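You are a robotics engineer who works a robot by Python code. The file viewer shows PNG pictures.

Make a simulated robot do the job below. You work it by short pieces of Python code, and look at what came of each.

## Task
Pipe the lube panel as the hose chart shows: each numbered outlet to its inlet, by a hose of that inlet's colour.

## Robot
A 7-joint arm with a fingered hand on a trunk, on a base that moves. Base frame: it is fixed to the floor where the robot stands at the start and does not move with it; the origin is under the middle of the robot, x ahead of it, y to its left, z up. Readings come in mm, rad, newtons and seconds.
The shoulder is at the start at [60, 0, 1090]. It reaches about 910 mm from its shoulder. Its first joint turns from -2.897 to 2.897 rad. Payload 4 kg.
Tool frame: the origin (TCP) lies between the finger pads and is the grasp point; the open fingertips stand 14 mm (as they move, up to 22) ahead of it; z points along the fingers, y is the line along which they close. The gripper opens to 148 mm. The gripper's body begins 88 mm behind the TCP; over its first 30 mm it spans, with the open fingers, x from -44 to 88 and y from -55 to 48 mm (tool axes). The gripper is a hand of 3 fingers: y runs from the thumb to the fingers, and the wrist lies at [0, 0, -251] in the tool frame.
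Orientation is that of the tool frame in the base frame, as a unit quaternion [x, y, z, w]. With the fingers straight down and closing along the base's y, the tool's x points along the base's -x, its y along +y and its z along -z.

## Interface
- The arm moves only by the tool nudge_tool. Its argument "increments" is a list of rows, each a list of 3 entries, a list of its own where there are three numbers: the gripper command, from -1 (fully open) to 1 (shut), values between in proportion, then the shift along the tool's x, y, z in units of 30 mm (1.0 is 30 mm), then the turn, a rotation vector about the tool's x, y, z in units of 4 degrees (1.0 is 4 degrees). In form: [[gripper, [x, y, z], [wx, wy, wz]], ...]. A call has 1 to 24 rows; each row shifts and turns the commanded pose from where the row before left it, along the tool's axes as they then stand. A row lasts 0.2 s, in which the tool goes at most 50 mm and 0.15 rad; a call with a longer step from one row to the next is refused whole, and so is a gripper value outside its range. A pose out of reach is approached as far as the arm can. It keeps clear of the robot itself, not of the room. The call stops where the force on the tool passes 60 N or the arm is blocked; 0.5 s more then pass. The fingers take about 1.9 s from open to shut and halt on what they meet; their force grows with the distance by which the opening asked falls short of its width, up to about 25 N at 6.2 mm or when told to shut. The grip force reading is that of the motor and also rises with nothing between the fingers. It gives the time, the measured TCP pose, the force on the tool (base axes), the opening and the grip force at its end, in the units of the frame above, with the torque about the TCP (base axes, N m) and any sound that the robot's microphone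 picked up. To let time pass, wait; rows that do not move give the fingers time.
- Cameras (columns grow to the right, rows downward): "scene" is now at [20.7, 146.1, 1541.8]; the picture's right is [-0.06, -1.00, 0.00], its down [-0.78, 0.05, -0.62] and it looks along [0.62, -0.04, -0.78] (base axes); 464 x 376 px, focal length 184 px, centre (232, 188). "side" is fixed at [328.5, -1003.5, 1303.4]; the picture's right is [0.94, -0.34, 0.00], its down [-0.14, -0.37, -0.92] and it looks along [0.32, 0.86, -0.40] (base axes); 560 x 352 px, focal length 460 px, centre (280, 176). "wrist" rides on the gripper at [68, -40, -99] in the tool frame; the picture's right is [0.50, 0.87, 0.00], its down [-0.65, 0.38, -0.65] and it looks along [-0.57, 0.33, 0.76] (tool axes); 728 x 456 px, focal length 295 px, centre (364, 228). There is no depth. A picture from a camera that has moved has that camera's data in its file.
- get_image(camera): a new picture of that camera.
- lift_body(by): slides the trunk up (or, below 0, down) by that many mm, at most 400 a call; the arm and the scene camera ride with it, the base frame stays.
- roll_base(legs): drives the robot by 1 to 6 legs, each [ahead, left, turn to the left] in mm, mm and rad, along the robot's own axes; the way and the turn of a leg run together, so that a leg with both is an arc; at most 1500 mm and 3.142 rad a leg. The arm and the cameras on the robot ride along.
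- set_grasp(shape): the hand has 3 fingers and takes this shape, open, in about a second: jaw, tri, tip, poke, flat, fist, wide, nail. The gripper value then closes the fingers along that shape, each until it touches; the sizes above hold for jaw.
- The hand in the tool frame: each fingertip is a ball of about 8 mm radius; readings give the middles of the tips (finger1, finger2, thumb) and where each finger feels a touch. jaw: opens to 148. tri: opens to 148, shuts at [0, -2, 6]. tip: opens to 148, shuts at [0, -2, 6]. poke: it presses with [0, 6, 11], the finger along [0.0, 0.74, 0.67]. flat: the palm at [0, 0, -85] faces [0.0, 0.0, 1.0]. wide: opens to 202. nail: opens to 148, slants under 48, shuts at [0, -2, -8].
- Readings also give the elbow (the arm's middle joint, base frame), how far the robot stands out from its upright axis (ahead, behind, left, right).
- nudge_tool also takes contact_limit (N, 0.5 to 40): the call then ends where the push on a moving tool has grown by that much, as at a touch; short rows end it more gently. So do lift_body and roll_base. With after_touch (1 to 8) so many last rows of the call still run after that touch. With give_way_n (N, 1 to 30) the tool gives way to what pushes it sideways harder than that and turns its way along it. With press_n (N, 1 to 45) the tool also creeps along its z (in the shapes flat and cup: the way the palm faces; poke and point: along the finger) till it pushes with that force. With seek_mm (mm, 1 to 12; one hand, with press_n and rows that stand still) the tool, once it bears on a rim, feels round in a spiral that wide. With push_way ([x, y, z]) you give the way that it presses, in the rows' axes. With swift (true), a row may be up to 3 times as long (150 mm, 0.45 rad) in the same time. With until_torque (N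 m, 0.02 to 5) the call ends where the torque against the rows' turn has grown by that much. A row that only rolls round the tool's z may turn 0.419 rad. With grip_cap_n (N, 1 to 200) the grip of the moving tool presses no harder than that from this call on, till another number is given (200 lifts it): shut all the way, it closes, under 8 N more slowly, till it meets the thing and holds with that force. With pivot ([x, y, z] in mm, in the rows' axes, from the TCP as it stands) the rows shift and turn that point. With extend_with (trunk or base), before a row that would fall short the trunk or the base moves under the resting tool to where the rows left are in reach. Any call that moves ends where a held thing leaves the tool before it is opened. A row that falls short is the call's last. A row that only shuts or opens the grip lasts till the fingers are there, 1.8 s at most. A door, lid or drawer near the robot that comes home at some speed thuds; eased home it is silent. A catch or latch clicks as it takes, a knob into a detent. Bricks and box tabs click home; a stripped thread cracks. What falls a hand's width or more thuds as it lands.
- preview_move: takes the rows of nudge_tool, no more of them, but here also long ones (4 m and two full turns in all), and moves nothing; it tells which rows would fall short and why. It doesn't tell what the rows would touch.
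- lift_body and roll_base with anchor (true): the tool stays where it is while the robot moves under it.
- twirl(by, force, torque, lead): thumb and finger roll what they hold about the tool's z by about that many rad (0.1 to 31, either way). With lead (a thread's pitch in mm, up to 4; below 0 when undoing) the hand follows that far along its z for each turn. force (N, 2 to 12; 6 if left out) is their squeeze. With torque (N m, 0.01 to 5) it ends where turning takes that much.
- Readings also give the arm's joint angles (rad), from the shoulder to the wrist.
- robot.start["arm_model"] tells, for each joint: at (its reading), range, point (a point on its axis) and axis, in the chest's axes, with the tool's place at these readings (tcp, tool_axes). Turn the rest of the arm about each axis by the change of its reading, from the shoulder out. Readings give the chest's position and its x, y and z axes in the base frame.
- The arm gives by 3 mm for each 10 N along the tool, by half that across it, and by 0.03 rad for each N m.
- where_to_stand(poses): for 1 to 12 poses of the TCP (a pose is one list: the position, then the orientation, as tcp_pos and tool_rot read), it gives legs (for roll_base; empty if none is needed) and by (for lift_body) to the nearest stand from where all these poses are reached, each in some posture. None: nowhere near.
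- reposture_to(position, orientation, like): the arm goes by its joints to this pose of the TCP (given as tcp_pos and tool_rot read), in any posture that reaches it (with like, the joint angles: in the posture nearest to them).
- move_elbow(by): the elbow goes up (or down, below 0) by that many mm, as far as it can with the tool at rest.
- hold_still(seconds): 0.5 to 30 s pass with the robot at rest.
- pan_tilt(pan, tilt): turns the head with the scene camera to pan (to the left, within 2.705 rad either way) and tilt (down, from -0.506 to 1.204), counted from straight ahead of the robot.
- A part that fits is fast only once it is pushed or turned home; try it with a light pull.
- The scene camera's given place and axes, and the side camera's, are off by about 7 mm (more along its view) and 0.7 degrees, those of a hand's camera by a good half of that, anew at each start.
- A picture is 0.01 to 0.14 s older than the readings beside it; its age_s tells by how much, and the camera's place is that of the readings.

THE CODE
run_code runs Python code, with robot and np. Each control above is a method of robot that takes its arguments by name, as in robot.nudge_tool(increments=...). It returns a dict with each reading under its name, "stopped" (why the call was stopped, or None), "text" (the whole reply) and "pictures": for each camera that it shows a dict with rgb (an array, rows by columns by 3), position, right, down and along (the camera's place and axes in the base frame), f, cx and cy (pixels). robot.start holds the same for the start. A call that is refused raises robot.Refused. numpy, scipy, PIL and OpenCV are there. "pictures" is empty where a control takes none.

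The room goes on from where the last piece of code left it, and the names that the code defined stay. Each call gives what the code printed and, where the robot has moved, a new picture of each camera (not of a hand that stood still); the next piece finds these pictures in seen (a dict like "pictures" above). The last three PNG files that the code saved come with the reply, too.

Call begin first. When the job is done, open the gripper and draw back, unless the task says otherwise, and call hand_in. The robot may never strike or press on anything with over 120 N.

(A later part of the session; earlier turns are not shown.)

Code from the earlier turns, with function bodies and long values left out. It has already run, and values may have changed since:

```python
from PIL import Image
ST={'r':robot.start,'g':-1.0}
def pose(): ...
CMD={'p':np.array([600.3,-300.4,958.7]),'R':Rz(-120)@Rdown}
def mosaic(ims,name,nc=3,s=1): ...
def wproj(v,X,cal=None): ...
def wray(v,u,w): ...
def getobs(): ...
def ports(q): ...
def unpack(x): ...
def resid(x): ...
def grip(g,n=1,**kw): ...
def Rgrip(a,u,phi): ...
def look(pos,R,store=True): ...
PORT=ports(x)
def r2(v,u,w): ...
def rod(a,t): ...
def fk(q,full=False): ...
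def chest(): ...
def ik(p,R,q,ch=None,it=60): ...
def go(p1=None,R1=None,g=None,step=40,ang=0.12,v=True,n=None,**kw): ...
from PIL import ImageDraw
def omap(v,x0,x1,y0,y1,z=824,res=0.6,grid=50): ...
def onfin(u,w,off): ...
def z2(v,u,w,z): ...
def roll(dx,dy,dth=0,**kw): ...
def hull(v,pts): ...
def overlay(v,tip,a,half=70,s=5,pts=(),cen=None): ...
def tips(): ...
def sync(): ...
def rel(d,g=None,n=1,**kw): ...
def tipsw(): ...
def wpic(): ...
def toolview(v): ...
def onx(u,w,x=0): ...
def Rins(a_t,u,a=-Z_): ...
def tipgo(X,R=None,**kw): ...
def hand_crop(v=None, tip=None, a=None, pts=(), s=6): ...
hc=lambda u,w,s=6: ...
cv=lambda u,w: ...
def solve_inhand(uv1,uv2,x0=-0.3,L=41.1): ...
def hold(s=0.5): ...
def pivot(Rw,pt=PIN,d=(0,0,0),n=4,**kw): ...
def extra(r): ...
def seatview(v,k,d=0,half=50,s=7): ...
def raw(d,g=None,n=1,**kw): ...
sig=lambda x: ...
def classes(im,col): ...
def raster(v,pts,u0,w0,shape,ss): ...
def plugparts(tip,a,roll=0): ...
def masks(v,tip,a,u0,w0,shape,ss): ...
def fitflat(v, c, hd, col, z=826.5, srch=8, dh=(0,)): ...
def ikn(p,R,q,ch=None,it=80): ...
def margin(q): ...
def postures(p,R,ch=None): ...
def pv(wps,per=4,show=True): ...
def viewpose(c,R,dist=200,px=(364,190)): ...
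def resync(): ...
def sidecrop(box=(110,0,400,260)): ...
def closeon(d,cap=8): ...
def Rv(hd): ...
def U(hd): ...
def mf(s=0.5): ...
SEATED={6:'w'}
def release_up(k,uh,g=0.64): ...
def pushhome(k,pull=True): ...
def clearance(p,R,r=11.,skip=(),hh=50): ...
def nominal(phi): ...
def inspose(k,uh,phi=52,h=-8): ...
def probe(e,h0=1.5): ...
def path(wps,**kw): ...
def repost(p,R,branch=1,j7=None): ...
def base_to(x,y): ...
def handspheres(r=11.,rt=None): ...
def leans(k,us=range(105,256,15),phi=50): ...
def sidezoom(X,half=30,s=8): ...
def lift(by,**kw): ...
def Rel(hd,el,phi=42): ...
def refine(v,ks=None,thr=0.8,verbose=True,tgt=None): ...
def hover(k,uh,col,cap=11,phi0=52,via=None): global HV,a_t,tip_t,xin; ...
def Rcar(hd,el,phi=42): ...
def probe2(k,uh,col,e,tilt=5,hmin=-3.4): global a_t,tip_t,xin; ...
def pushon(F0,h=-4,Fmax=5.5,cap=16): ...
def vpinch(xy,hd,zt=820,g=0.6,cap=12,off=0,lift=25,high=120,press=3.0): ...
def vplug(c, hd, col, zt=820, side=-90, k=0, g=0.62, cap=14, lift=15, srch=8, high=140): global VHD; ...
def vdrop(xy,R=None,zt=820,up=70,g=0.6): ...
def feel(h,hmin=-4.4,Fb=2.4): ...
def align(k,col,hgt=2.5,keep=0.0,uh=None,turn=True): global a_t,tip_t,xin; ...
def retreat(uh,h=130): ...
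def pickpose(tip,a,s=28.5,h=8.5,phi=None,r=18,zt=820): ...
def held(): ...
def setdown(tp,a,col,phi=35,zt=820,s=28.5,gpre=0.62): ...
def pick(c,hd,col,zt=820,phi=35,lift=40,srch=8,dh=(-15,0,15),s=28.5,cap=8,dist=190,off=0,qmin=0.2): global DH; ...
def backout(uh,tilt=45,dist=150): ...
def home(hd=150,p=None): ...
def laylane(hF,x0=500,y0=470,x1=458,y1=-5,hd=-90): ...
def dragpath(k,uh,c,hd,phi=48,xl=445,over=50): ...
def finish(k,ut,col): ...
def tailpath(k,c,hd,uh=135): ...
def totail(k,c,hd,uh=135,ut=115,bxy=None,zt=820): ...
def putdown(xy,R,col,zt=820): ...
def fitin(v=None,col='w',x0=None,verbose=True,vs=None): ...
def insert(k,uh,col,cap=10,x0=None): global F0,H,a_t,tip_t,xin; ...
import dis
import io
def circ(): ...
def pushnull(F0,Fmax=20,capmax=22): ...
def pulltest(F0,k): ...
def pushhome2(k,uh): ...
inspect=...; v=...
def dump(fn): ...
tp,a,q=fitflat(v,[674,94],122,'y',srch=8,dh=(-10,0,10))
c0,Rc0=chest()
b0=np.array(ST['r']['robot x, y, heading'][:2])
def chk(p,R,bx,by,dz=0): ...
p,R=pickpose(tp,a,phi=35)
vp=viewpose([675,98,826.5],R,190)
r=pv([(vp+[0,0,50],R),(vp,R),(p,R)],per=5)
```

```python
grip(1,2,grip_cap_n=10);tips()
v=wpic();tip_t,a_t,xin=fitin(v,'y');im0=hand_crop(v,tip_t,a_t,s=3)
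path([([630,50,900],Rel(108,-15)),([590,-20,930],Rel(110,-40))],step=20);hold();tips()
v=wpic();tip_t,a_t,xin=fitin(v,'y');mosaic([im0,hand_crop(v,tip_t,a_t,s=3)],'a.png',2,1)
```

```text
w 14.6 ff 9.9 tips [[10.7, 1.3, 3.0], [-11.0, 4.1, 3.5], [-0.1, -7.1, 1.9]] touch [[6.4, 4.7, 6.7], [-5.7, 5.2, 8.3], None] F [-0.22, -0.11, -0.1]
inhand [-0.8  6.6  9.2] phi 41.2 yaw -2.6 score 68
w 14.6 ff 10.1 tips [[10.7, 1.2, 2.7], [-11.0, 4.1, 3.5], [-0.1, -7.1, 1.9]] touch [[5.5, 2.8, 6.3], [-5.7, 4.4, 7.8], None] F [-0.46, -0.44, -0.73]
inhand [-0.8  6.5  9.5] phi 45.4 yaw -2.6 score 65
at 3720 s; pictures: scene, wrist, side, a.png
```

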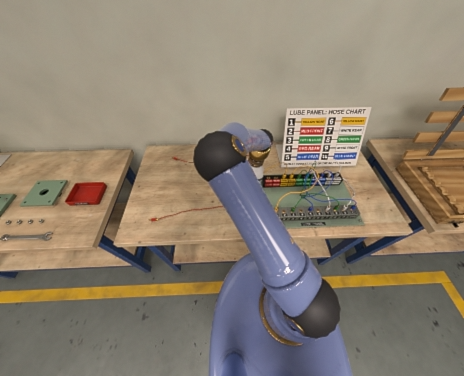

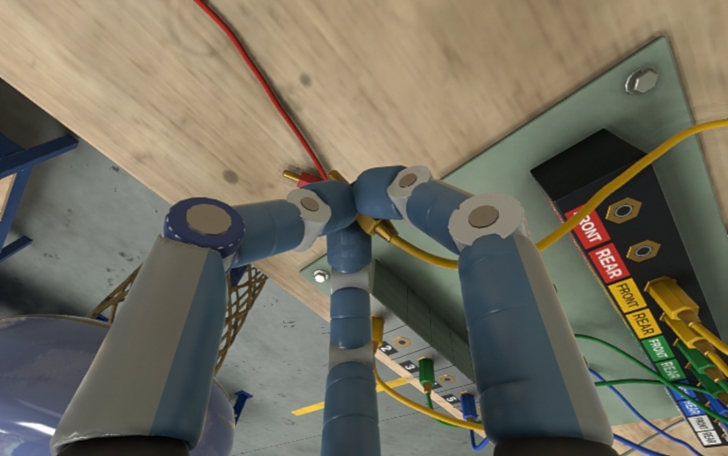

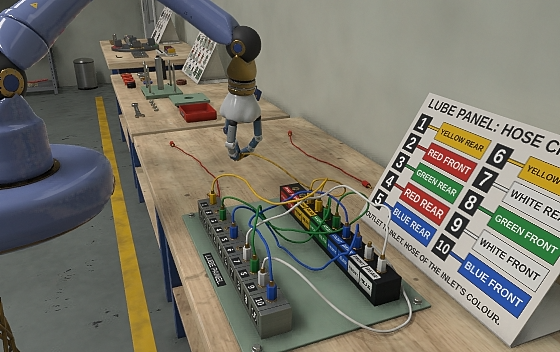

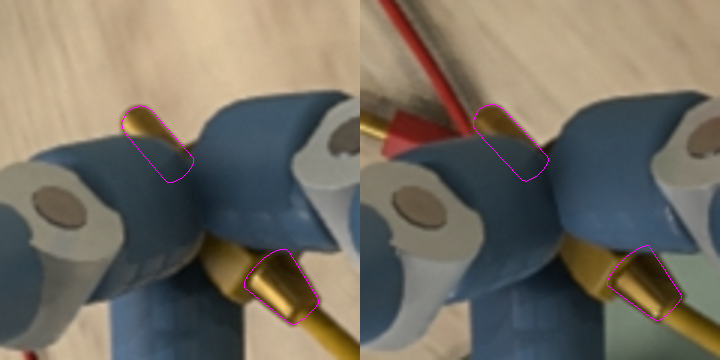

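```python
roll(-150,10,anchor=True);hold();sync();tips()
k=5;yk=PORT[k][1];pi,Ri=inspose(k,182,48,30)
wps=[([570,-170,1030],Rel(150,-65)),([462,yk+95,1010],Rel(178,-65)),([462,yk+5,955],Rel(182,-78)),(pi+[-15,0,5],Ri)]
r=pv(wps,per=6)
if 'every row' in r['text']:
    path(wps[:2],step=20,ang=0.08);hold();tips()
    v=wpic();tip_t,a_t,xin=fitin(v,'y');mosaic([hand_crop(v,tip_t,a_t,s=3)],'a.png',1,1)
```

```text
rolled [-75.0, -90.7, -0.006] [-70.4, -90.7, 1148.4] None ['touch: [[5.9, 4.1, 7.5], [-5.7, 4.1, 8.2], -]']
w 14.6 ff 10.4 tips [[10.7, 1.2, 2.7], [-11.0, 4.1, 3.5], [-0.1, -7.1, 1.9]] touch [[6.3, 5.2, 7.0], [-5.6, 4.2, 8.0], None] F [0.16, -0.32, -0.68]
PV: every row is in reach
fingertips at the last pose, as now bent (base frame): [[481.0, -321.0, 934.0], [482.0, -342.0, 935.0], [474.0, -331.0, 928.0]]
w 14.5 ff 10.2 tips [[10.7, 1.2, 2.7], [-11.0, 4.1, 3.5], [-0.1, -7.1, 1.9]] touch [[6.1, 4.0, 6.8], [-6.4, 3.8, 9.5], None] F [0.21, 0.14, -0.36]
inhand [-0.8  6.8  9.9] phi 50.7 yaw -3.3 score 61
at 3730 s; pictures: scene, wrist, side, a.png
```

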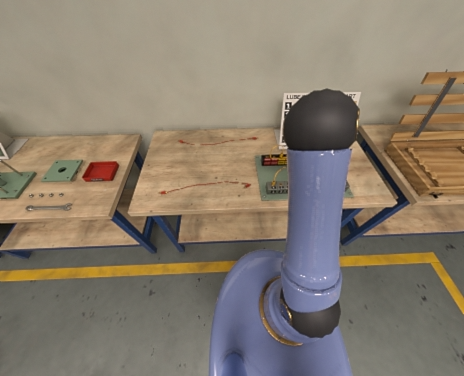

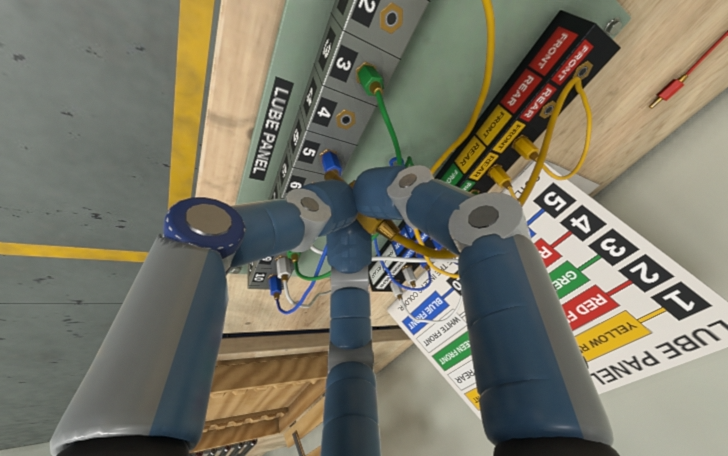

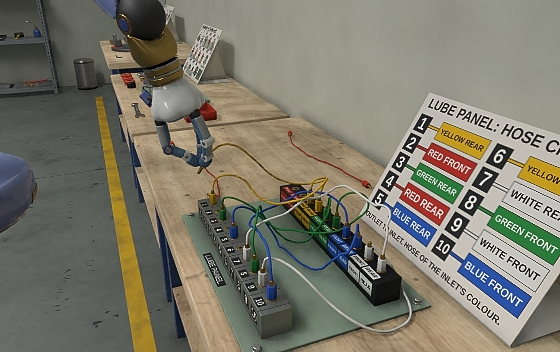

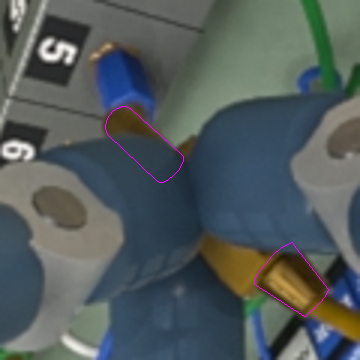

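```python
path(wps[2:],step=15,ang=0.07);hold();tips()
v=wpic();tip_t,a_t,xin=fitin(v,'y');mosaic([hand_crop(v,tip_t,a_t,[PORT[5]],s=3)],'a.png',1,1)
s1=robot.get_image(camera='side')['pictures']['side']['rgb']
Image.fromarray(s1).crop((170,140,330,300)).resize((800,800),Image.BICUBIC).save('b.png')
```

```text
w 14.5 ff 10.5 tips [[10.7, 1.2, 2.7], [-11.0, 4.1, 3.5], [-0.1, -7.1, 1.9]] touch [[5.4, 2.8, 7.4], [-5.4, 4.5, 7.5], None] F [0.01, -0.16, -0.2]
inhand [-0.7  7.  10. ] phi 55.6 yaw -3.0 score 56
at 3734 s; pictures: scene, wrist, side, a.png, b.png
```

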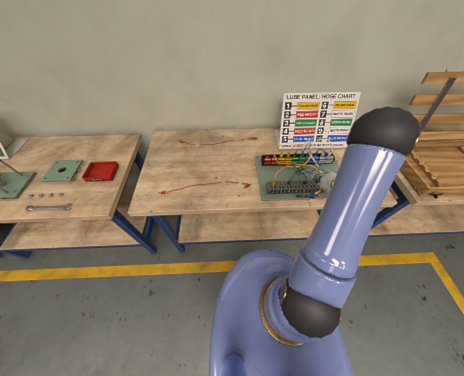

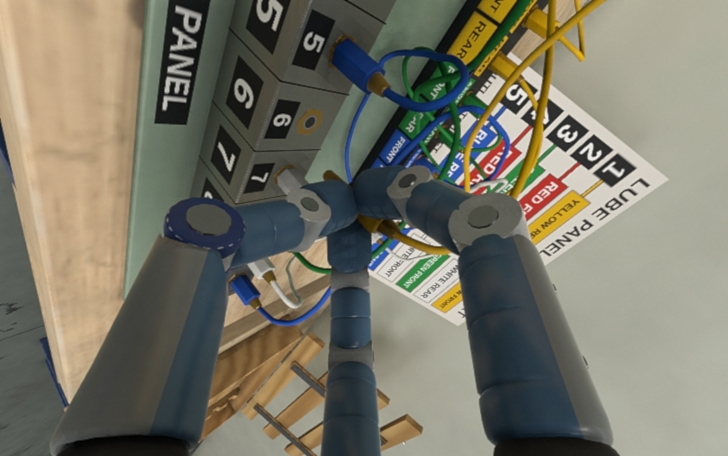

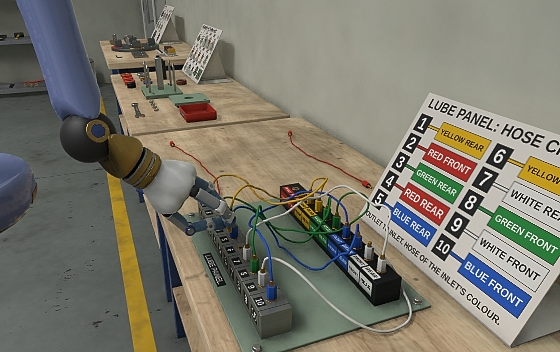

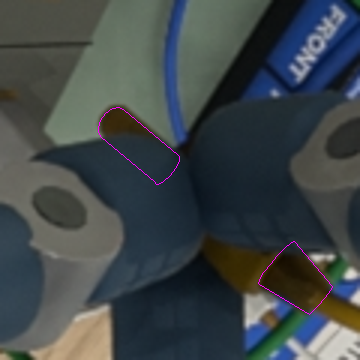

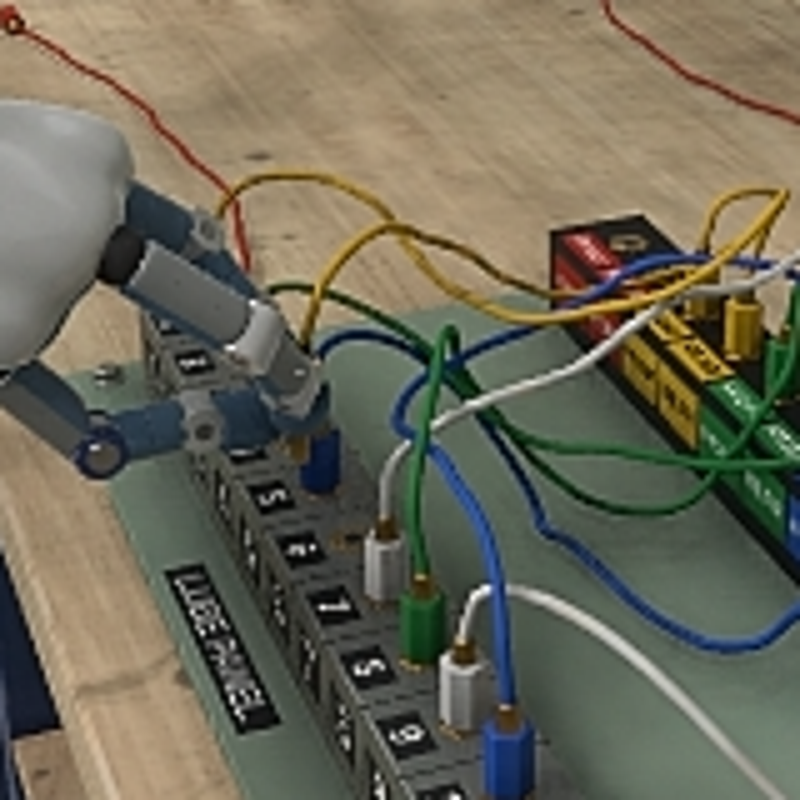

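```python
ok=insert(5,182,'y');print(ok)
```

```text
inhand [-0.7  7.  10. ] phi 55.5 yaw -3.0 score 55
keep 2 clear [('f270', 'ob', 3.3), ('f150', 6, 5.0), ('f30', 4, 9.8)]
inhand [-0.7  7.  10.1] phi 56.9 yaw -2.7 score 56
  e [-1.23 -1.35  8.52] a [-0.07 -0.   -1.  ]
inhand [-0.7  7.1 10.1] phi 56.8 yaw -2.3 score 58
  e [ 0.51 -0.29  2.3 ] a [-0.04  0.   -1.  ]
feel [(0.5, -0.1), (-0.5, -0.3), (-1.5, -0.5), (-2.5, 0.1), (-3.5, 1.1)] [ 0.26 -0.78  1.09]
w 14.6 ff 10.6 tips [[10.7, 1.2, 2.7], [-10.7, 3.6, 3.7], [-0.1, -7.1, 1.9]] touch [[6.5, 4.1, 6.7], [-6.0, 4.0, 8.9], None] F [-0.09, -0.64, 0.94]
 pivot [ 0.98 -0.2   1.36]
['stopped in row 2: the held thing left the tool; the commanded pose is now the measured one']
 pivot [ 0.89 -0.25  1.53]
pushon [(-6.2, 2.6), (-7.5, 4.2), (-8.8, 2.6), (-10.1, 3.4), (-11.4, 4.9), (-12.7, 5.9)] [ 1.74 -0.26  5.93]
w 14.8 ff 14.0 tips [[9.9, 3.4, 3.3], [-9.9, 3.9, 4.2], [0.0, -5.4, 1.5]] touch [[5.9, 3.5, 8.4], [-6.4, 4.7, 8.2], None] F [1.39, -0.12, 5.78]
True
at 3753 s; pictures: scene, wrist, side, b.png
```

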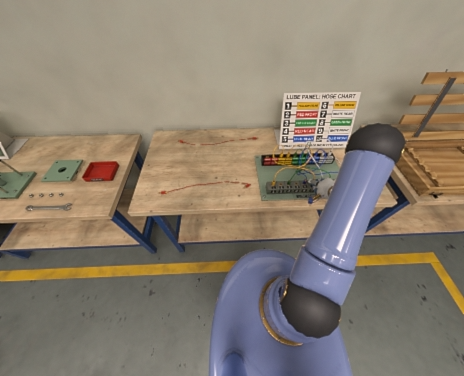

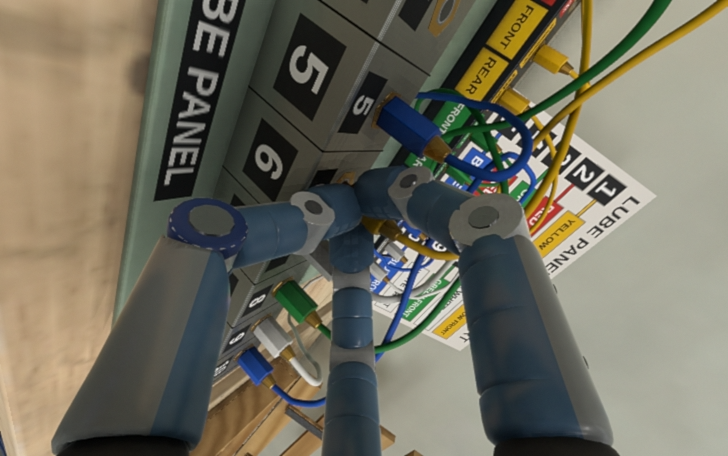

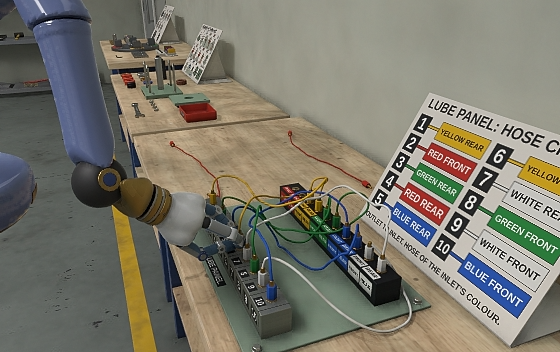

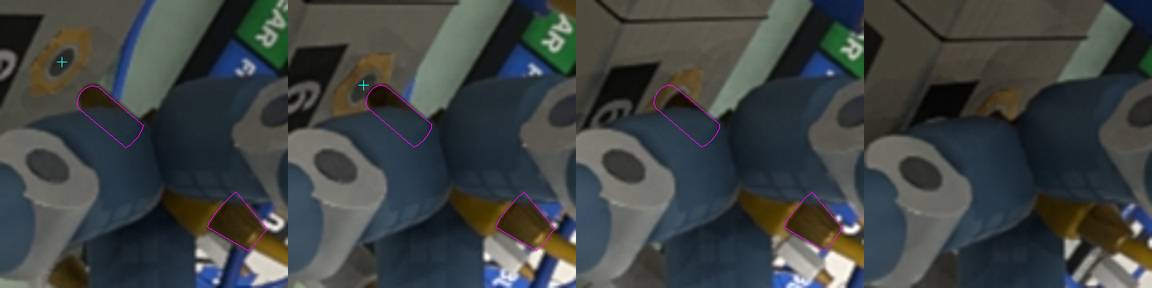

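```python
release_up(5,183,g=0.70);ok,ims=pushhome2(5,183);mosaic(ims,'a.png',2,1)
if ok: SEATED[5]='y'
```

```text
refine [(3, 0.88)] [0.   0.09 0.01] res 0.00
refine [(3, 0.85)] [0.09 0.65 0.07] res 0.01
w 5.9 ff 14.2 tips [[11.1, 6.3, 5.9], [-9.7, 6.1, 6.0], [0.5, -9.8, 5.4]] touch [[6.5, 4.4, 6.5], [-6.3, 3.1, 6.4], [0.7, -5.5, 5.4]] F [-0.22, -0.27, 0.75]
(array([0.74, 1.58]), np.float64(11.38113227837153), array([ 24.51, 156.59, -91.23]))
([-1.0, -0.2, 0.6], -0.2, [0.7, 1.6], [25.0, 157.0, -91.0], [])
([-1.0, -0.1, 3.2], -0.4, [0.7, 1.6], [25.0, 157.0, -91.0], [])
([-0.4, -0.3, 6.6], -1.1, [0.7, 1.6], [25.0, 157.0, -91.0], [])
([-1.0, 0.2, 8.3], -0.7, [0.7, 1.6], [25.0, 157.0, -91.0], [])
([-0.9, -0.0, 9.1], -1.1, [0.7, 1.6], [25.0, 157.0, -91.0], [])
([-0.4, -0.2, 8.3], -4.1, [0.7, 1.6], [25.0, 157.0, -91.0], [])
([-0.8, -0.2, 8.1], -5.8, [0.7, 1.6], [25.0, 157.0, -91.0], ['heard: snap'])
([-1.6, -0.0, 9.9], -6.4, [0.7, 1.6], [25.0, 157.0, -91.0], [])
([-0.1, -0.5, 11.3], -6.6, [0.7, 1.6], [25.0, 157.0, -91.0], [])
([0.8, -0.2, 14.9], -6.8, [0.7, 1.6], [25.0, 157.0, -91.0], [])
  pull [ 0.62  0.47 -5.  ] 3.2
refine [(3, 0.88)] [-0.87  0.38 -0.19] res 0.01
SNAP
Traceback (most recent call last):
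  File "code229", line 2, in <module>
    release_up(5,183,g=0.70);ok,ims=pushhome2(5,183);mosaic(ims,'a.png',2,1)
                                                     ~~~~~~^^^^^^^^^^^^^^^^^
  File "code5", line 24, in mosaic
    for i,im in enumerate(ims):M[i//nc*h:i//nc*h+h,i%nc*w:i%nc*w+w]=im
                               ~^^^^^^^^^^^^^^^^^^^^^^^^^^^^^^^^^^^
ValueError: could not broadcast input array from shape (450,450,3) into shape (360,360,3)
at 3784 s; pictures: scene, wrist, side
```

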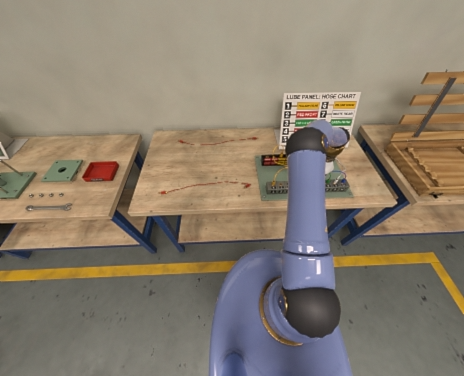

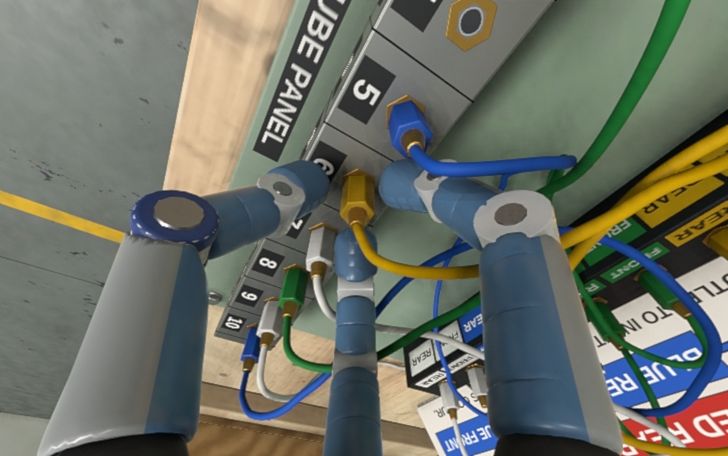

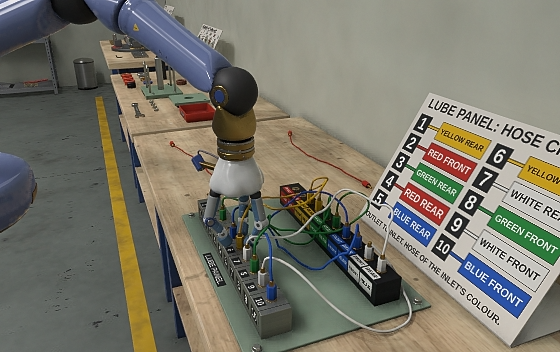

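```python
SEATED[5]='y'
def pulltest(F0,k):
    z0=pose()[0][2]
    for i in range(14):
        raw([0,0,2.0]);F=mf()-F0
        if F[2]<-2.5:break
    print('  pull',F,round(pose()[0][2]-z0,1));raw([0,0,-1.5]);grip(0.66,3);hold();sync()
    v=refine(wpic());im=seatview(v,k,0,half=45,s=4)
    dz=PORT[k][2]+32-CMD['p'][2]
    if dz>1: go(CMD['p']+[0,0,dz],v=False,step=5,contact_limit=3);resync()
    return im
v=refine(wpic());mosaic([seatview(v,5,0,half=45,s=4)],'a.png',1,1)
print(CMD['p']-PORT[5])
go(CMD['p']+[0,0,max(0,PORT[5][2]+32-CMD['p'][2])],v=False,step=5,contact_limit=3);resync()
print(backout(182,tilt=35,dist=70))
```

```text
refine [(3, 0.88)] [-0.86  0.38 -0.19] res 0.01
[-0.17 -0.36 25.7 ]
True
at 3792 s; pictures: scene, wrist, side, a.png
```

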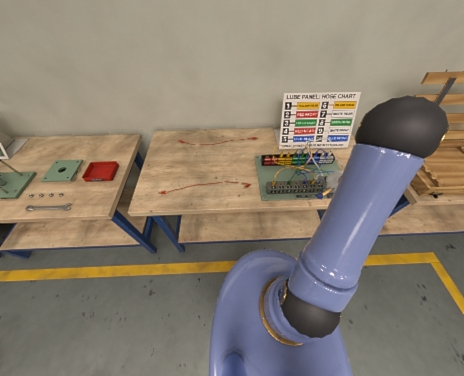

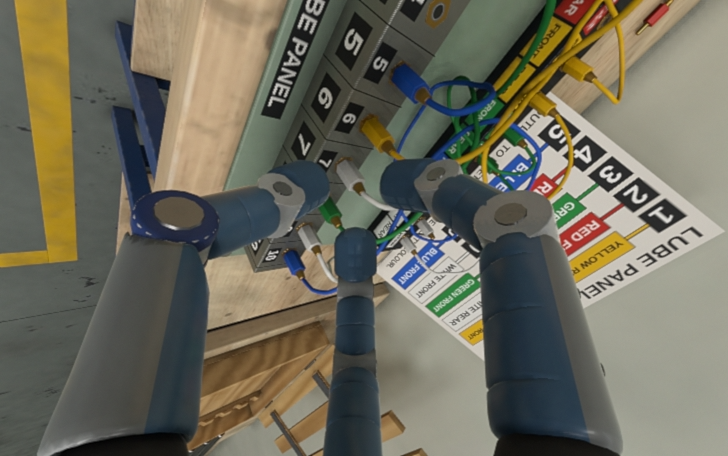

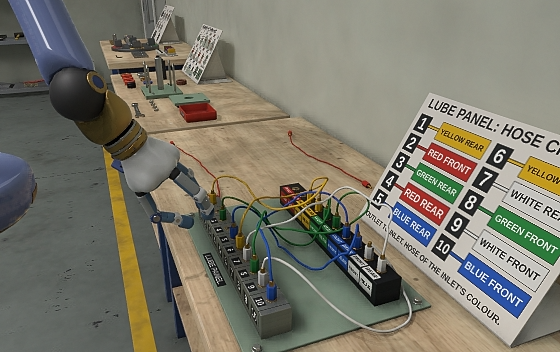

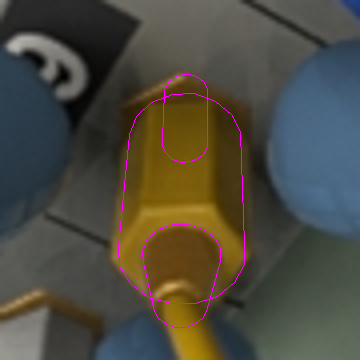

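```python
go(CMD['p']+[0,0,90],v=False,step=15,contact_limit=3)
path([([480,-200,1060],Rv(160)),([560,-60,1040],Rv(150))],g=0);hold();v=wpic()
Image.fromarray(np.array(omap(v,420,900,-400,80,z=870,res=0.55))).save('a.png')
```

```text
at 3800 s; pictures: scene, wrist, side, a.png
```

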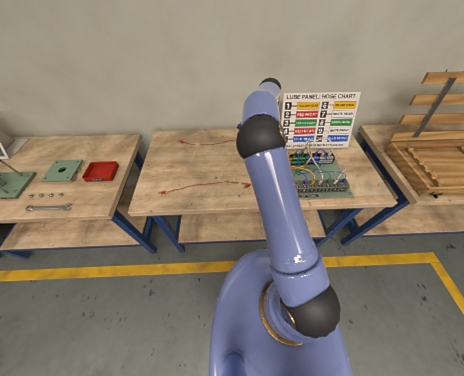

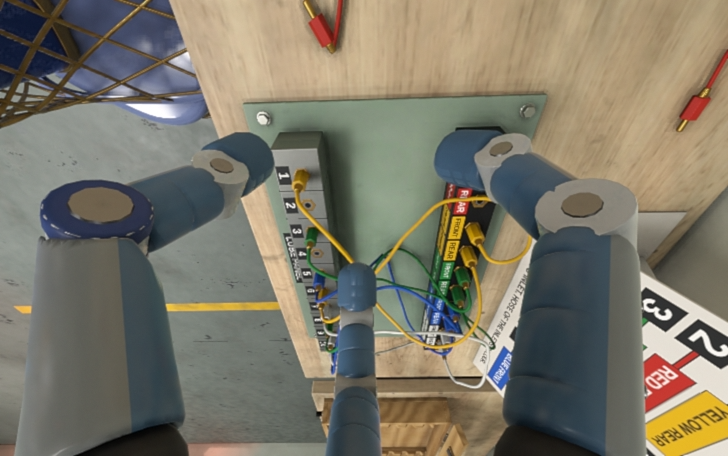

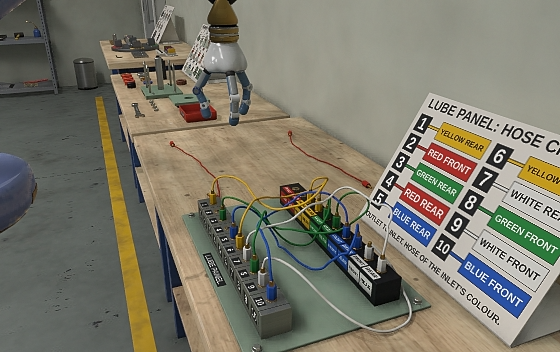

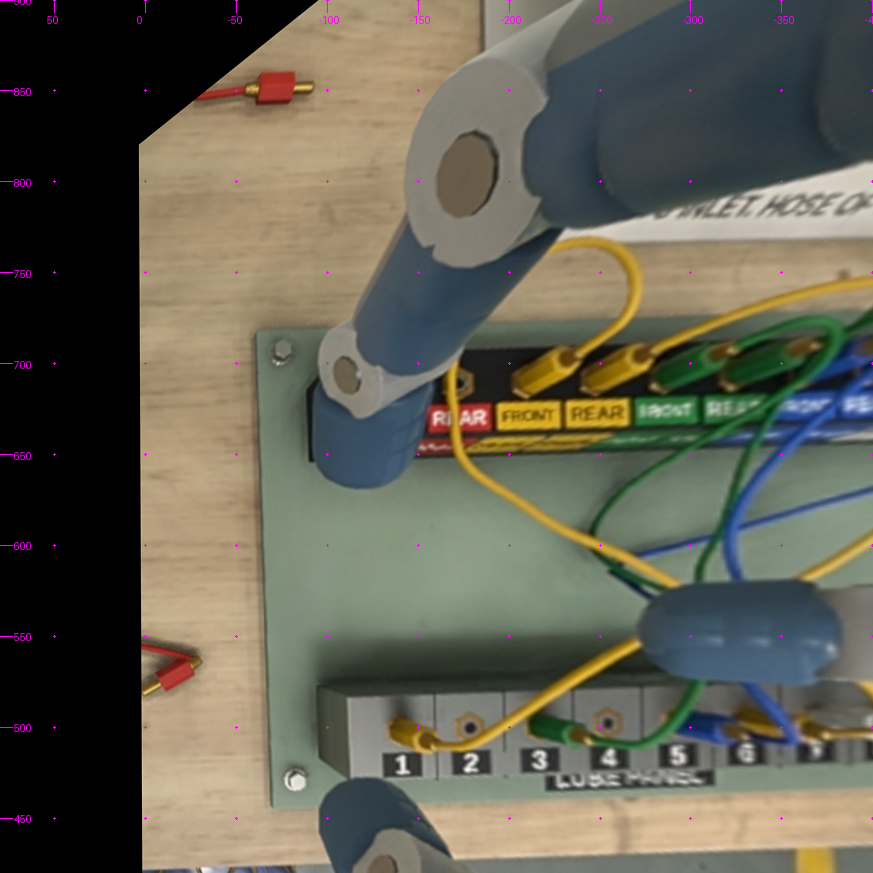

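```python
vA=v
base_to(60,-60);sync()
path([([660,-110,1000],Rv(150))],g=0);hold();vB=wpic()
path([([650,-150,1000],Rv(200))],g=0);hold();vC=wpic()
Image.fromarray(vB['rgb']).save('a.png')
s1=robot.get_image(camera='side')['pictures']['side']['rgb']
Image.fromarray(s1).crop((240,150,370,280)).resize((910,910),Image.BICUBIC).save('b.png')
```

```text
rolled [63.8, -61.1, 0.0] [63.4, -60.3, 1147.9] None []
at 3806 s; pictures: scene, wrist, side, a.png, b.png
```

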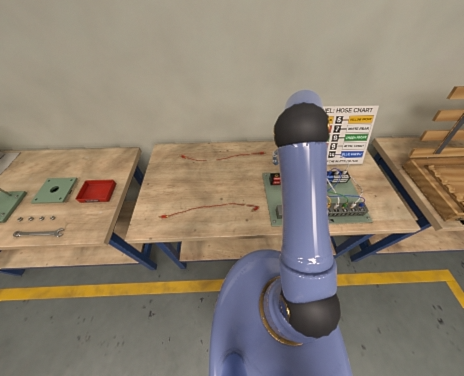

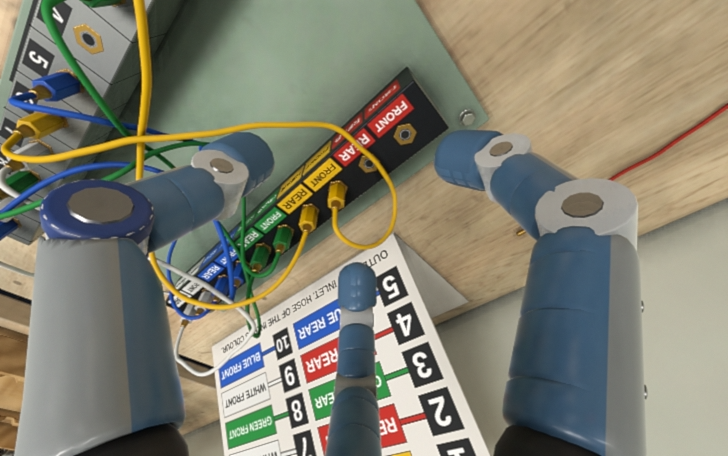

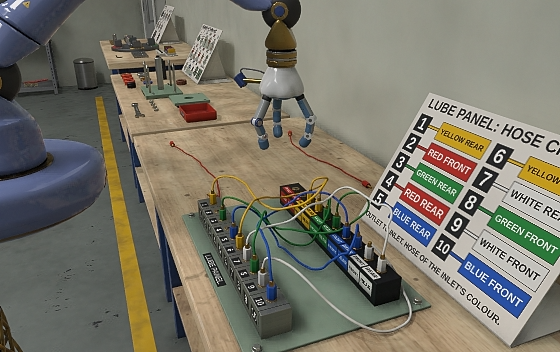

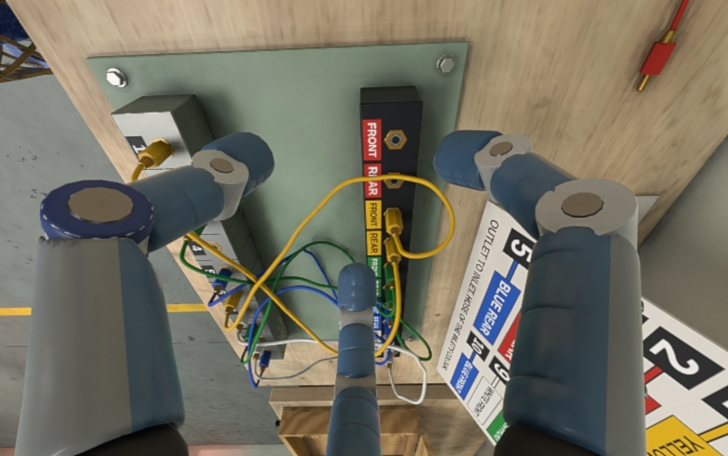

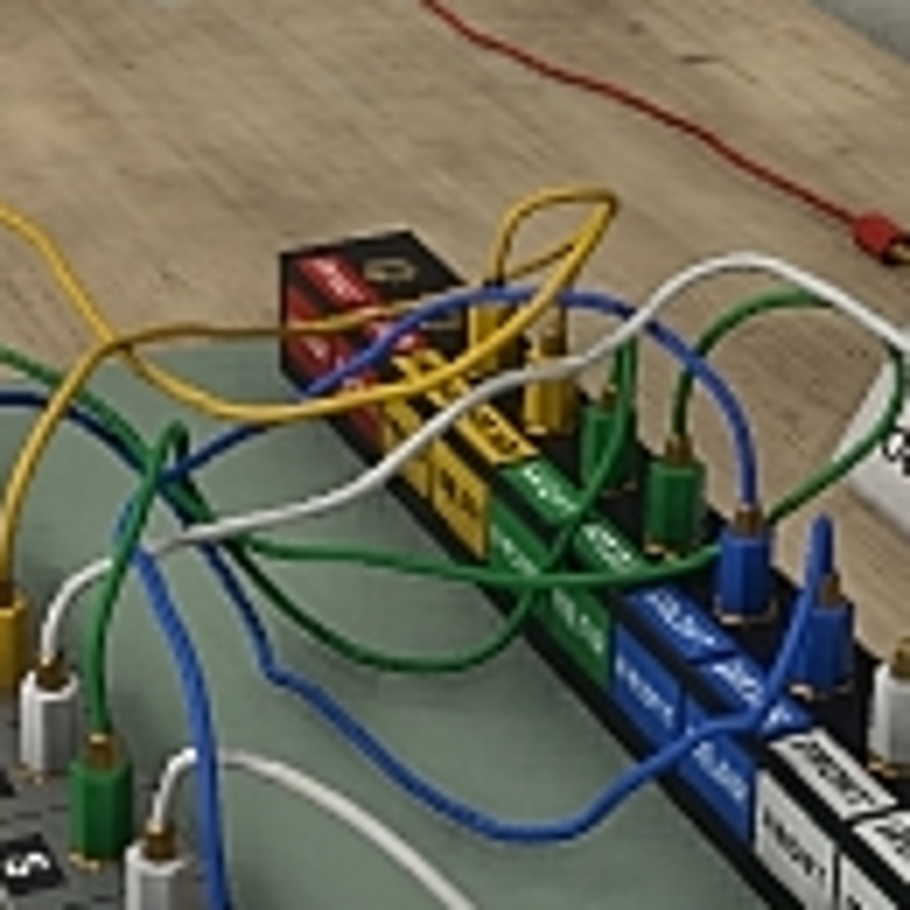

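```python
vB=refine(vB);vC=refine(vC)
PB=np.array([(396,237),(402,252),(420,256),(440,249),(451,230),(450,210),(438,192),(418,181),(395,177),(370,177),(346,181),(330,197),(300,226),(280,260),(255,293),(232,320)],float)
PC=np.array([(336,207),(335,228),(345,242),(365,247),(385,238),(395,215),(392,190),(378,165),(360,147),(340,131),(320,124),(280,124),(240,128),(200,136),(150,139),(100,146),(50,157),(15,155),(5,148),(20,135)],float)
def dens(P,n=30): return np.vstack([np.linspace(P[i],P[i+1],n,endpoint=False) for i in range(len(P)-1)])
DC=dens(PC)
for uv in PB:
    o,d=wray(vB,*uv);res=[]
    for z in np.arange(830,975,1.0):
        X=o+d*(z-o[2])/d[2];res.append((np.linalg.norm(DC-wproj(vC,X),axis=1).min(),X))
    e=np.array([r[0] for r in res]);idx=[i for i in range(1,len(e)-1) if e[i]<=e[i-1] and e[i]<=e[i+1] and e[i]<2.5]
    print(uv,[(np.round(res[i][1]).tolist(),round(e[i],1)) for i in idx])
```

```text
refine [(10, 0.98)] [ 0.17 -0.51  0.23] res 0.03
refine [(3, 0.98), (10, 0.98)] [-0.4   0.48 -0.14] res 0.03
[396. 237.] [([691.0, -209.0, 904.0], np.float64(0.3)), ([681.0, -149.0, 969.0], np.float64(0.6))]
[402. 252.] [([695.0, -212.0, 919.0], np.float64(0.1))]
[420. 256.] [([710.0, -214.0, 922.0], np.float64(0.3)), ([702.0, -182.0, 953.0], np.float64(0.2))]
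[440. 249.] [([726.0, -208.0, 920.0], np.float64(0.8))]
[451. 230.] [([735.0, -194.0, 911.0], np.float64(0.2))]
[450. 210.] [([735.0, -184.0, 897.0], np.float64(0.1))]
[438. 192.] [([726.0, -174.0, 885.0], np.float64(0.2))]
[418. 181.] [([709.0, -168.0, 877.0], np.float64(0.2))]
[395. 177.] [([689.0, -165.0, 875.0], np.float64(0.3))]
[370. 177.] [([668.0, -170.0, 867.0], np.float64(0.3)), ([668.0, -169.0, 869.0], np.float64(0.2))]
[346. 181.] [([644.0, -196.0, 832.0], np.float64(0.0)), ([644.0, -194.0, 835.0], np.float64(0.2)), ([645.0, -192.0, 838.0], np.float64(0.4)), ([645.0, -189.0, 843.0], np.float64(0.3)), ([645.0, -187.0, 846.0], np.float64(0.1)), ([645.0, -186.0, 848.0], np.float64(0.1))]
[330. 197.] [([626.0, -214.0, 834.0], np.float64(0.9)), ([627.0, -212.0, 837.0], np.float64(0.7)), ([627.0, -210.0, 840.0], np.float64(0.6)), ([628.0, -208.0, 843.0], np.float64(0.4)), ([628.0, -206.0, 846.0], np.float64(0.2)), ([628.0, -204.0, 849.0], np.float64(0.1)), ([629.0, -202.0, 852.0], np.float64(0.1)), ([629.0, -200.0, 855.0], np.float64(0.3)), ([629.0, -198.0, 857.0], np.float64(0.5)), ([630.0, -196.0, 860.0], np.float64(0.6)), ([630.0, -194.0, 863.0], np.float64(0.8)), ([631.0, -193.0, 865.0], np.float64(0.9)), ([631.0, -191.0, 868.0], np.float64(1.1)), ([631.0, -189.0, 870.0], np.float64(1.2)), ([632.0, -187.0, 873.0], np.float64(1.4)), ([632.0, -186.0, 875.0], np.float64(1.6)), ([633.0, -183.0, 880.0], np.float64(1.9)), ([633.0, -181.0, 882.0], np.float64(2.0)), ([638.0, -158.0, 916.0], np.float64(0.1))]
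[300. 226.] [([608.0, -197.0, 903.0], np.float64(0.9)), ([609.0, -195.0, 905.0], np.float64(0.6)), ([609.0, -192.0, 908.0], np.float64(0.3)), ([610.0, -191.0, 910.0], np.float64(0.3)), ([611.0, -189.0, 912.0], np.float64(0.7))]
[280. 260.] [([574.0, -261.0, 882.0], np.float64(2.1)), ([576.0, -256.0, 887.0], np.float64(1.6)), ([578.0, -253.0, 890.0], np.float64(1.2)), ([578.0, -251.0, 892.0], np.float64(1.0)), ([580.0, -247.0, 895.0], np.float64(0.7)), ([581.0, -245.0, 897.0], np.float64(0.4)), ([582.0, -242.0, 900.0], np.float64(0.4)), ([583.0, -240.0, 902.0], np.float64(0.3)), ([583.0, -238.0, 904.0], np.float64(0.5)), ([584.0, -236.0, 906.0], np.float64(0.8))]
[255. 293.] [([546.0, -291.0, 902.0], np.float64(1.0)), ([548.0, -288.0, 904.0], np.float64(0.6)), ([549.0, -286.0, 906.0], np.float64(0.3)), ([550.0, -283.0, 908.0], np.float64(0.3))]
[232. 320.] [([495.0, -366.0, 887.0], np.float64(0.2)), ([547.0, -263.0, 952.0], np.float64(0.4))]
at 3806 s; pictures: none, as the robot has not moved
```

```python
sp=robot.get_image(camera='side')['pictures']['side']
def sproj(X):
    d=np.array(X,float)-np.array(sp['position']);z=d@np.array(sp['along']);return np.array([sp['cx']+sp['f']*(d@np.array(sp['right']))/z,sp['cy']+sp['f']*(d@np.array(sp['down']))/z])
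tz=lambda uv:(np.array(uv)-[240,150]+0.5)*7
print('port10',tz(sproj(PORT[10])),'seen (390,272);  ferrule12',tz(sproj(PORT[12]+[0,0,30])),'seen (497,283)')
offs=np.array([390,272])-tz(sproj(PORT[10]))
DS=dens(np.array([(450,300),(400,308),(330,325),(250,333),(180,328),(130,340),(80,375),(30,470),(5,580)],float))
for uv in PB[8:]:
    o,d=wray(vB,*uv);res=[]
    for z in np.arange(830,975,1.0):
        X=o+d*(z-o[2])/d[2];res.append((np.linalg.norm(DS-tz(sproj(X))-offs,axis=1).min(),X))
    e,X=min(res,key=lambda r:r[0]);print(uv,np.round(X),round(e,1))
```

```text
port10 [402.15 261.97] seen (390,272);  ferrule12 [507.19 269.27] seen (497,283)
[395. 177.] [ 690. -167.  873.] 1.9
[370. 177.] [ 668. -167.  873.] 1.2
[346. 181.] [ 647. -170.  874.] 0.8
[330. 197.] [ 633. -182.  881.] 1.5
[300. 226.] [ 606. -203.  895.] 1.7
[280. 260.] [ 586. -230.  911.] 1.6
[255. 293.] [ 560. -260.  925.] 1.0
[232. 320.] [ 527. -303.  927.] 0.7
at 3806 s; pictures: none, as the robot has not moved
```

```python
R=Rv(122);p=np.array([619,-193,876.])
for P_ in (p,[612,-225,885],[608,-262,895]): print(clearance(np.array(P_,float),R,22),clearance(np.array(P_,float),R,9))
r=pv([(p+[0,0,100],R),(p,R),([608,-262,895],R)],per=6)
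path([(p+[0,0,100],R)],g=0.6);path([(p+[0,0,45],R)],g=0.6);hold();v=refine(wpic())
I=Image.fromarray(v['rgb']);d=ImageDraw.Draw(I)
for X in ([647,-170,874],[633,-182,881],[606,-203,895],[586,-230,911]):
    u=wproj(v,X);d.ellipse([u[0]-2,u[1]-2,u[0]+2,u[1]+2],fill=(255,0,255))
I.save('a.png')
```

```text
[('f30', 'ib', 5.7), ('f30', 12, 16.6), ('f150', 'ib', 45.7)] [('f30', 'ib', 14.0), ('f30', 12, 23.1), ('f270', 'ib', 38.4)]
[('f30', 'ib', 17.7), ('f30', 12, 23.9), ('f30', 13, 29.2)] [('f30', 'ib', 26.1), ('f30', 12, 31.5), ('f30', 13, 36.3)]
[('f30', 'ib', 28.9), ('f30', 13, 31.9), ('f30', 14, 37.2)] [('f30', 'ib', 37.0), ('f30', 13, 40.5), ('f30', 14, 45.3)]
PV: every row is in reach
fingertips at the last pose, as now bent (base frame): [[653.0, -259.0, 890.0], [587.0, -301.0, 890.0], [584.0, -223.0, 890.0]]
refine [(3, 0.99)] [ 0.22  0.14 -0.36] res 0.02
at 3810 s; pictures: scene, wrist, side, a.png
```

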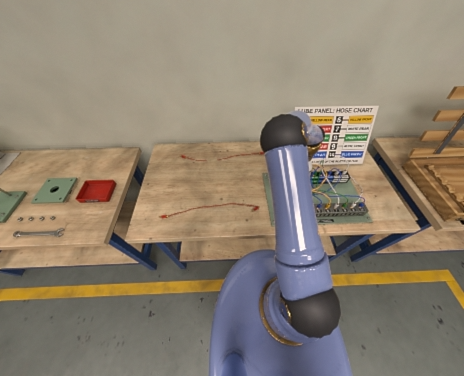

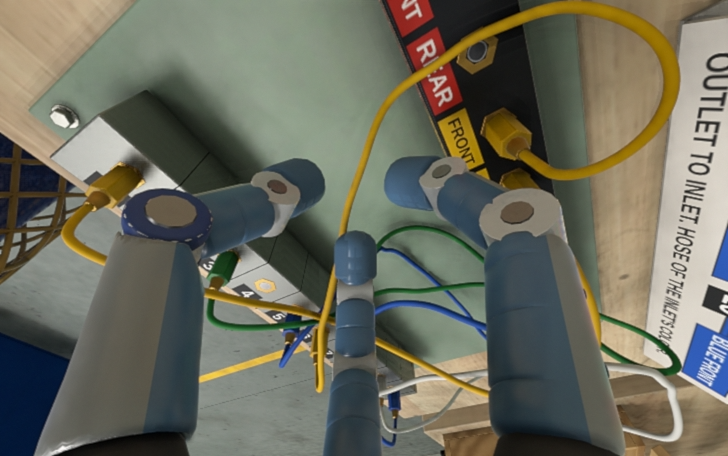

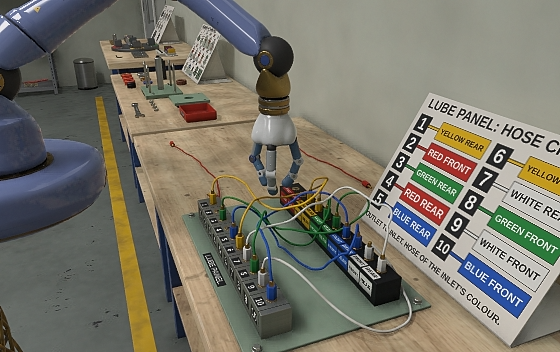

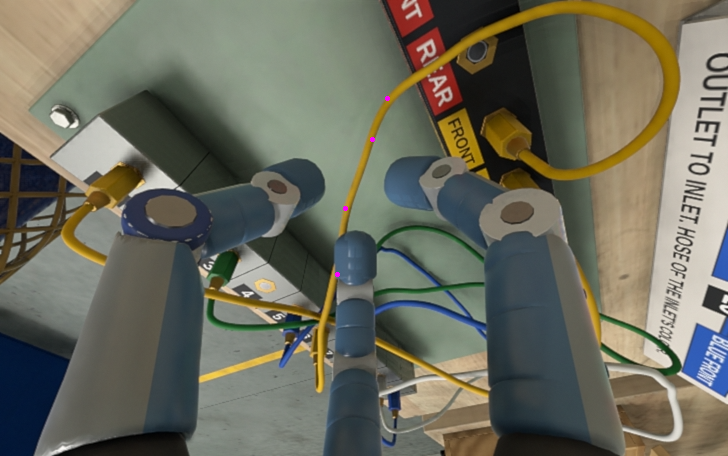

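```python
R=Rv(135);p=np.array([617,-196,877.]);print(clearance(p,R,20))
path([(p+[0,0,45],R)],g=0.64)
r=go(p,R,v=False,step=10,contact_limit=3);print(r['stopped']);resync()
v0=wpic()
grip(0.97,4,grip_cap_n=3);tips()
v1=wpic()
r=go([612,-232,884],R,v=False,step=8,contact_limit=3);print(r['stopped'],mf())
Image.fromarray(np.vstack([v0['rgb'],v1['rgb']])).save('a.png')
```

```text
[('f30', 'ib', 9.7), ('f30', 12, 24.4), ('f150', 'ib', 42.7)]
None
w 0.3 ff 3.3 tips [[7.3, 3.6, 7.4], [-6.4, 4.5, 8.6], [0.5, -6.4, 8.8]] touch None F [0.16, 0.16, 0.28]
None [ 0.26 -0.12  0.4 ]
at 3820 s; pictures: scene, wrist, side, a.png
```

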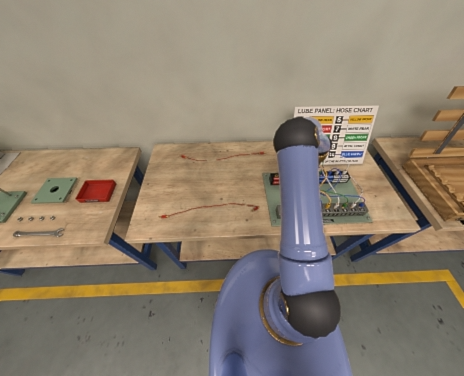

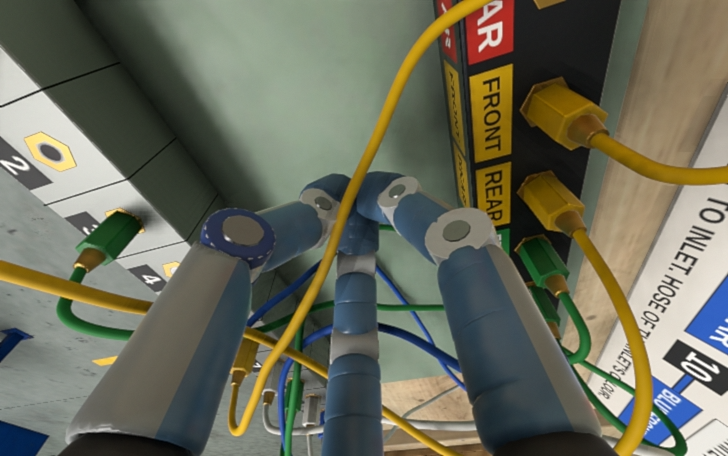

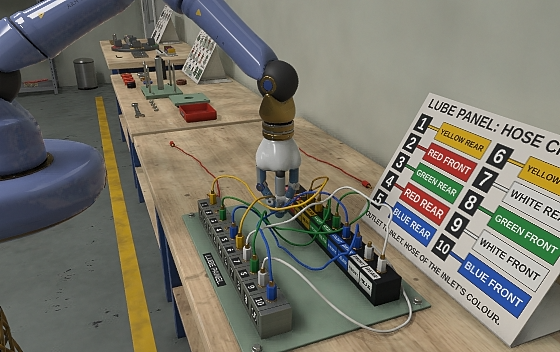

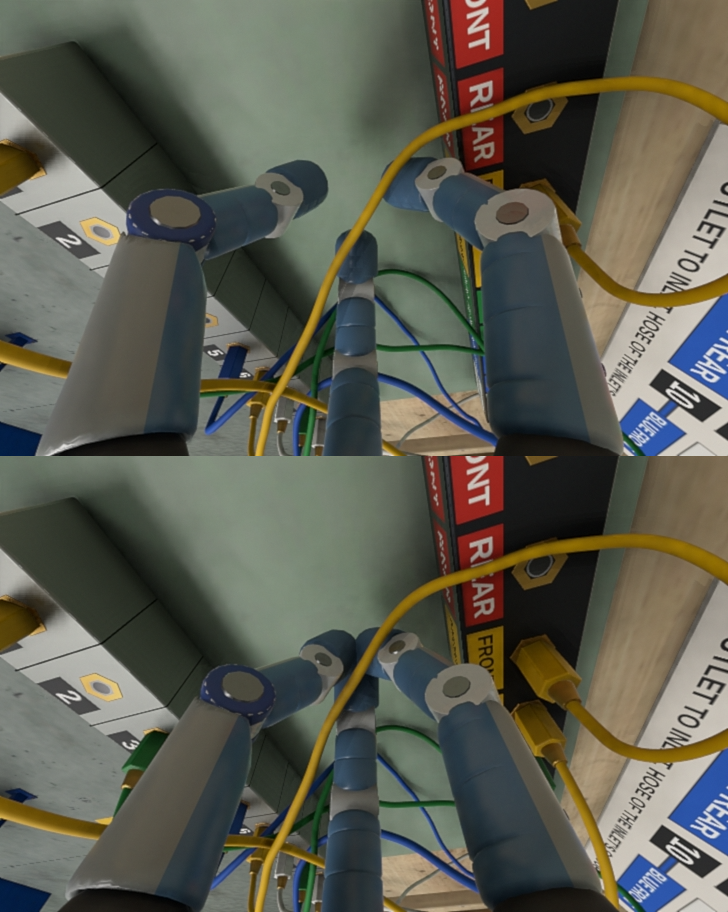

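```python
r=go([612,-270,900],R,v=False,step=8,contact_limit=3);print(r['stopped'],mf())
s1=robot.get_image(camera='side')['pictures']['side']['rgb']
Image.fromarray(s1).crop((220,140,370,290)).resize((900,900),Image.BICUBIC).save('b.png')
sp_=robot.get_image(camera='scene')['pictures']['scene']['rgb']
Image.fromarray(sp_).crop((255,150,365,230)).resize((880,640),Image.BICUBIC).save('a.png')
```

```text
None [-0.05  0.18 -0.09]
at 3827 s; pictures: scene, wrist, side, b.png, a.png
```

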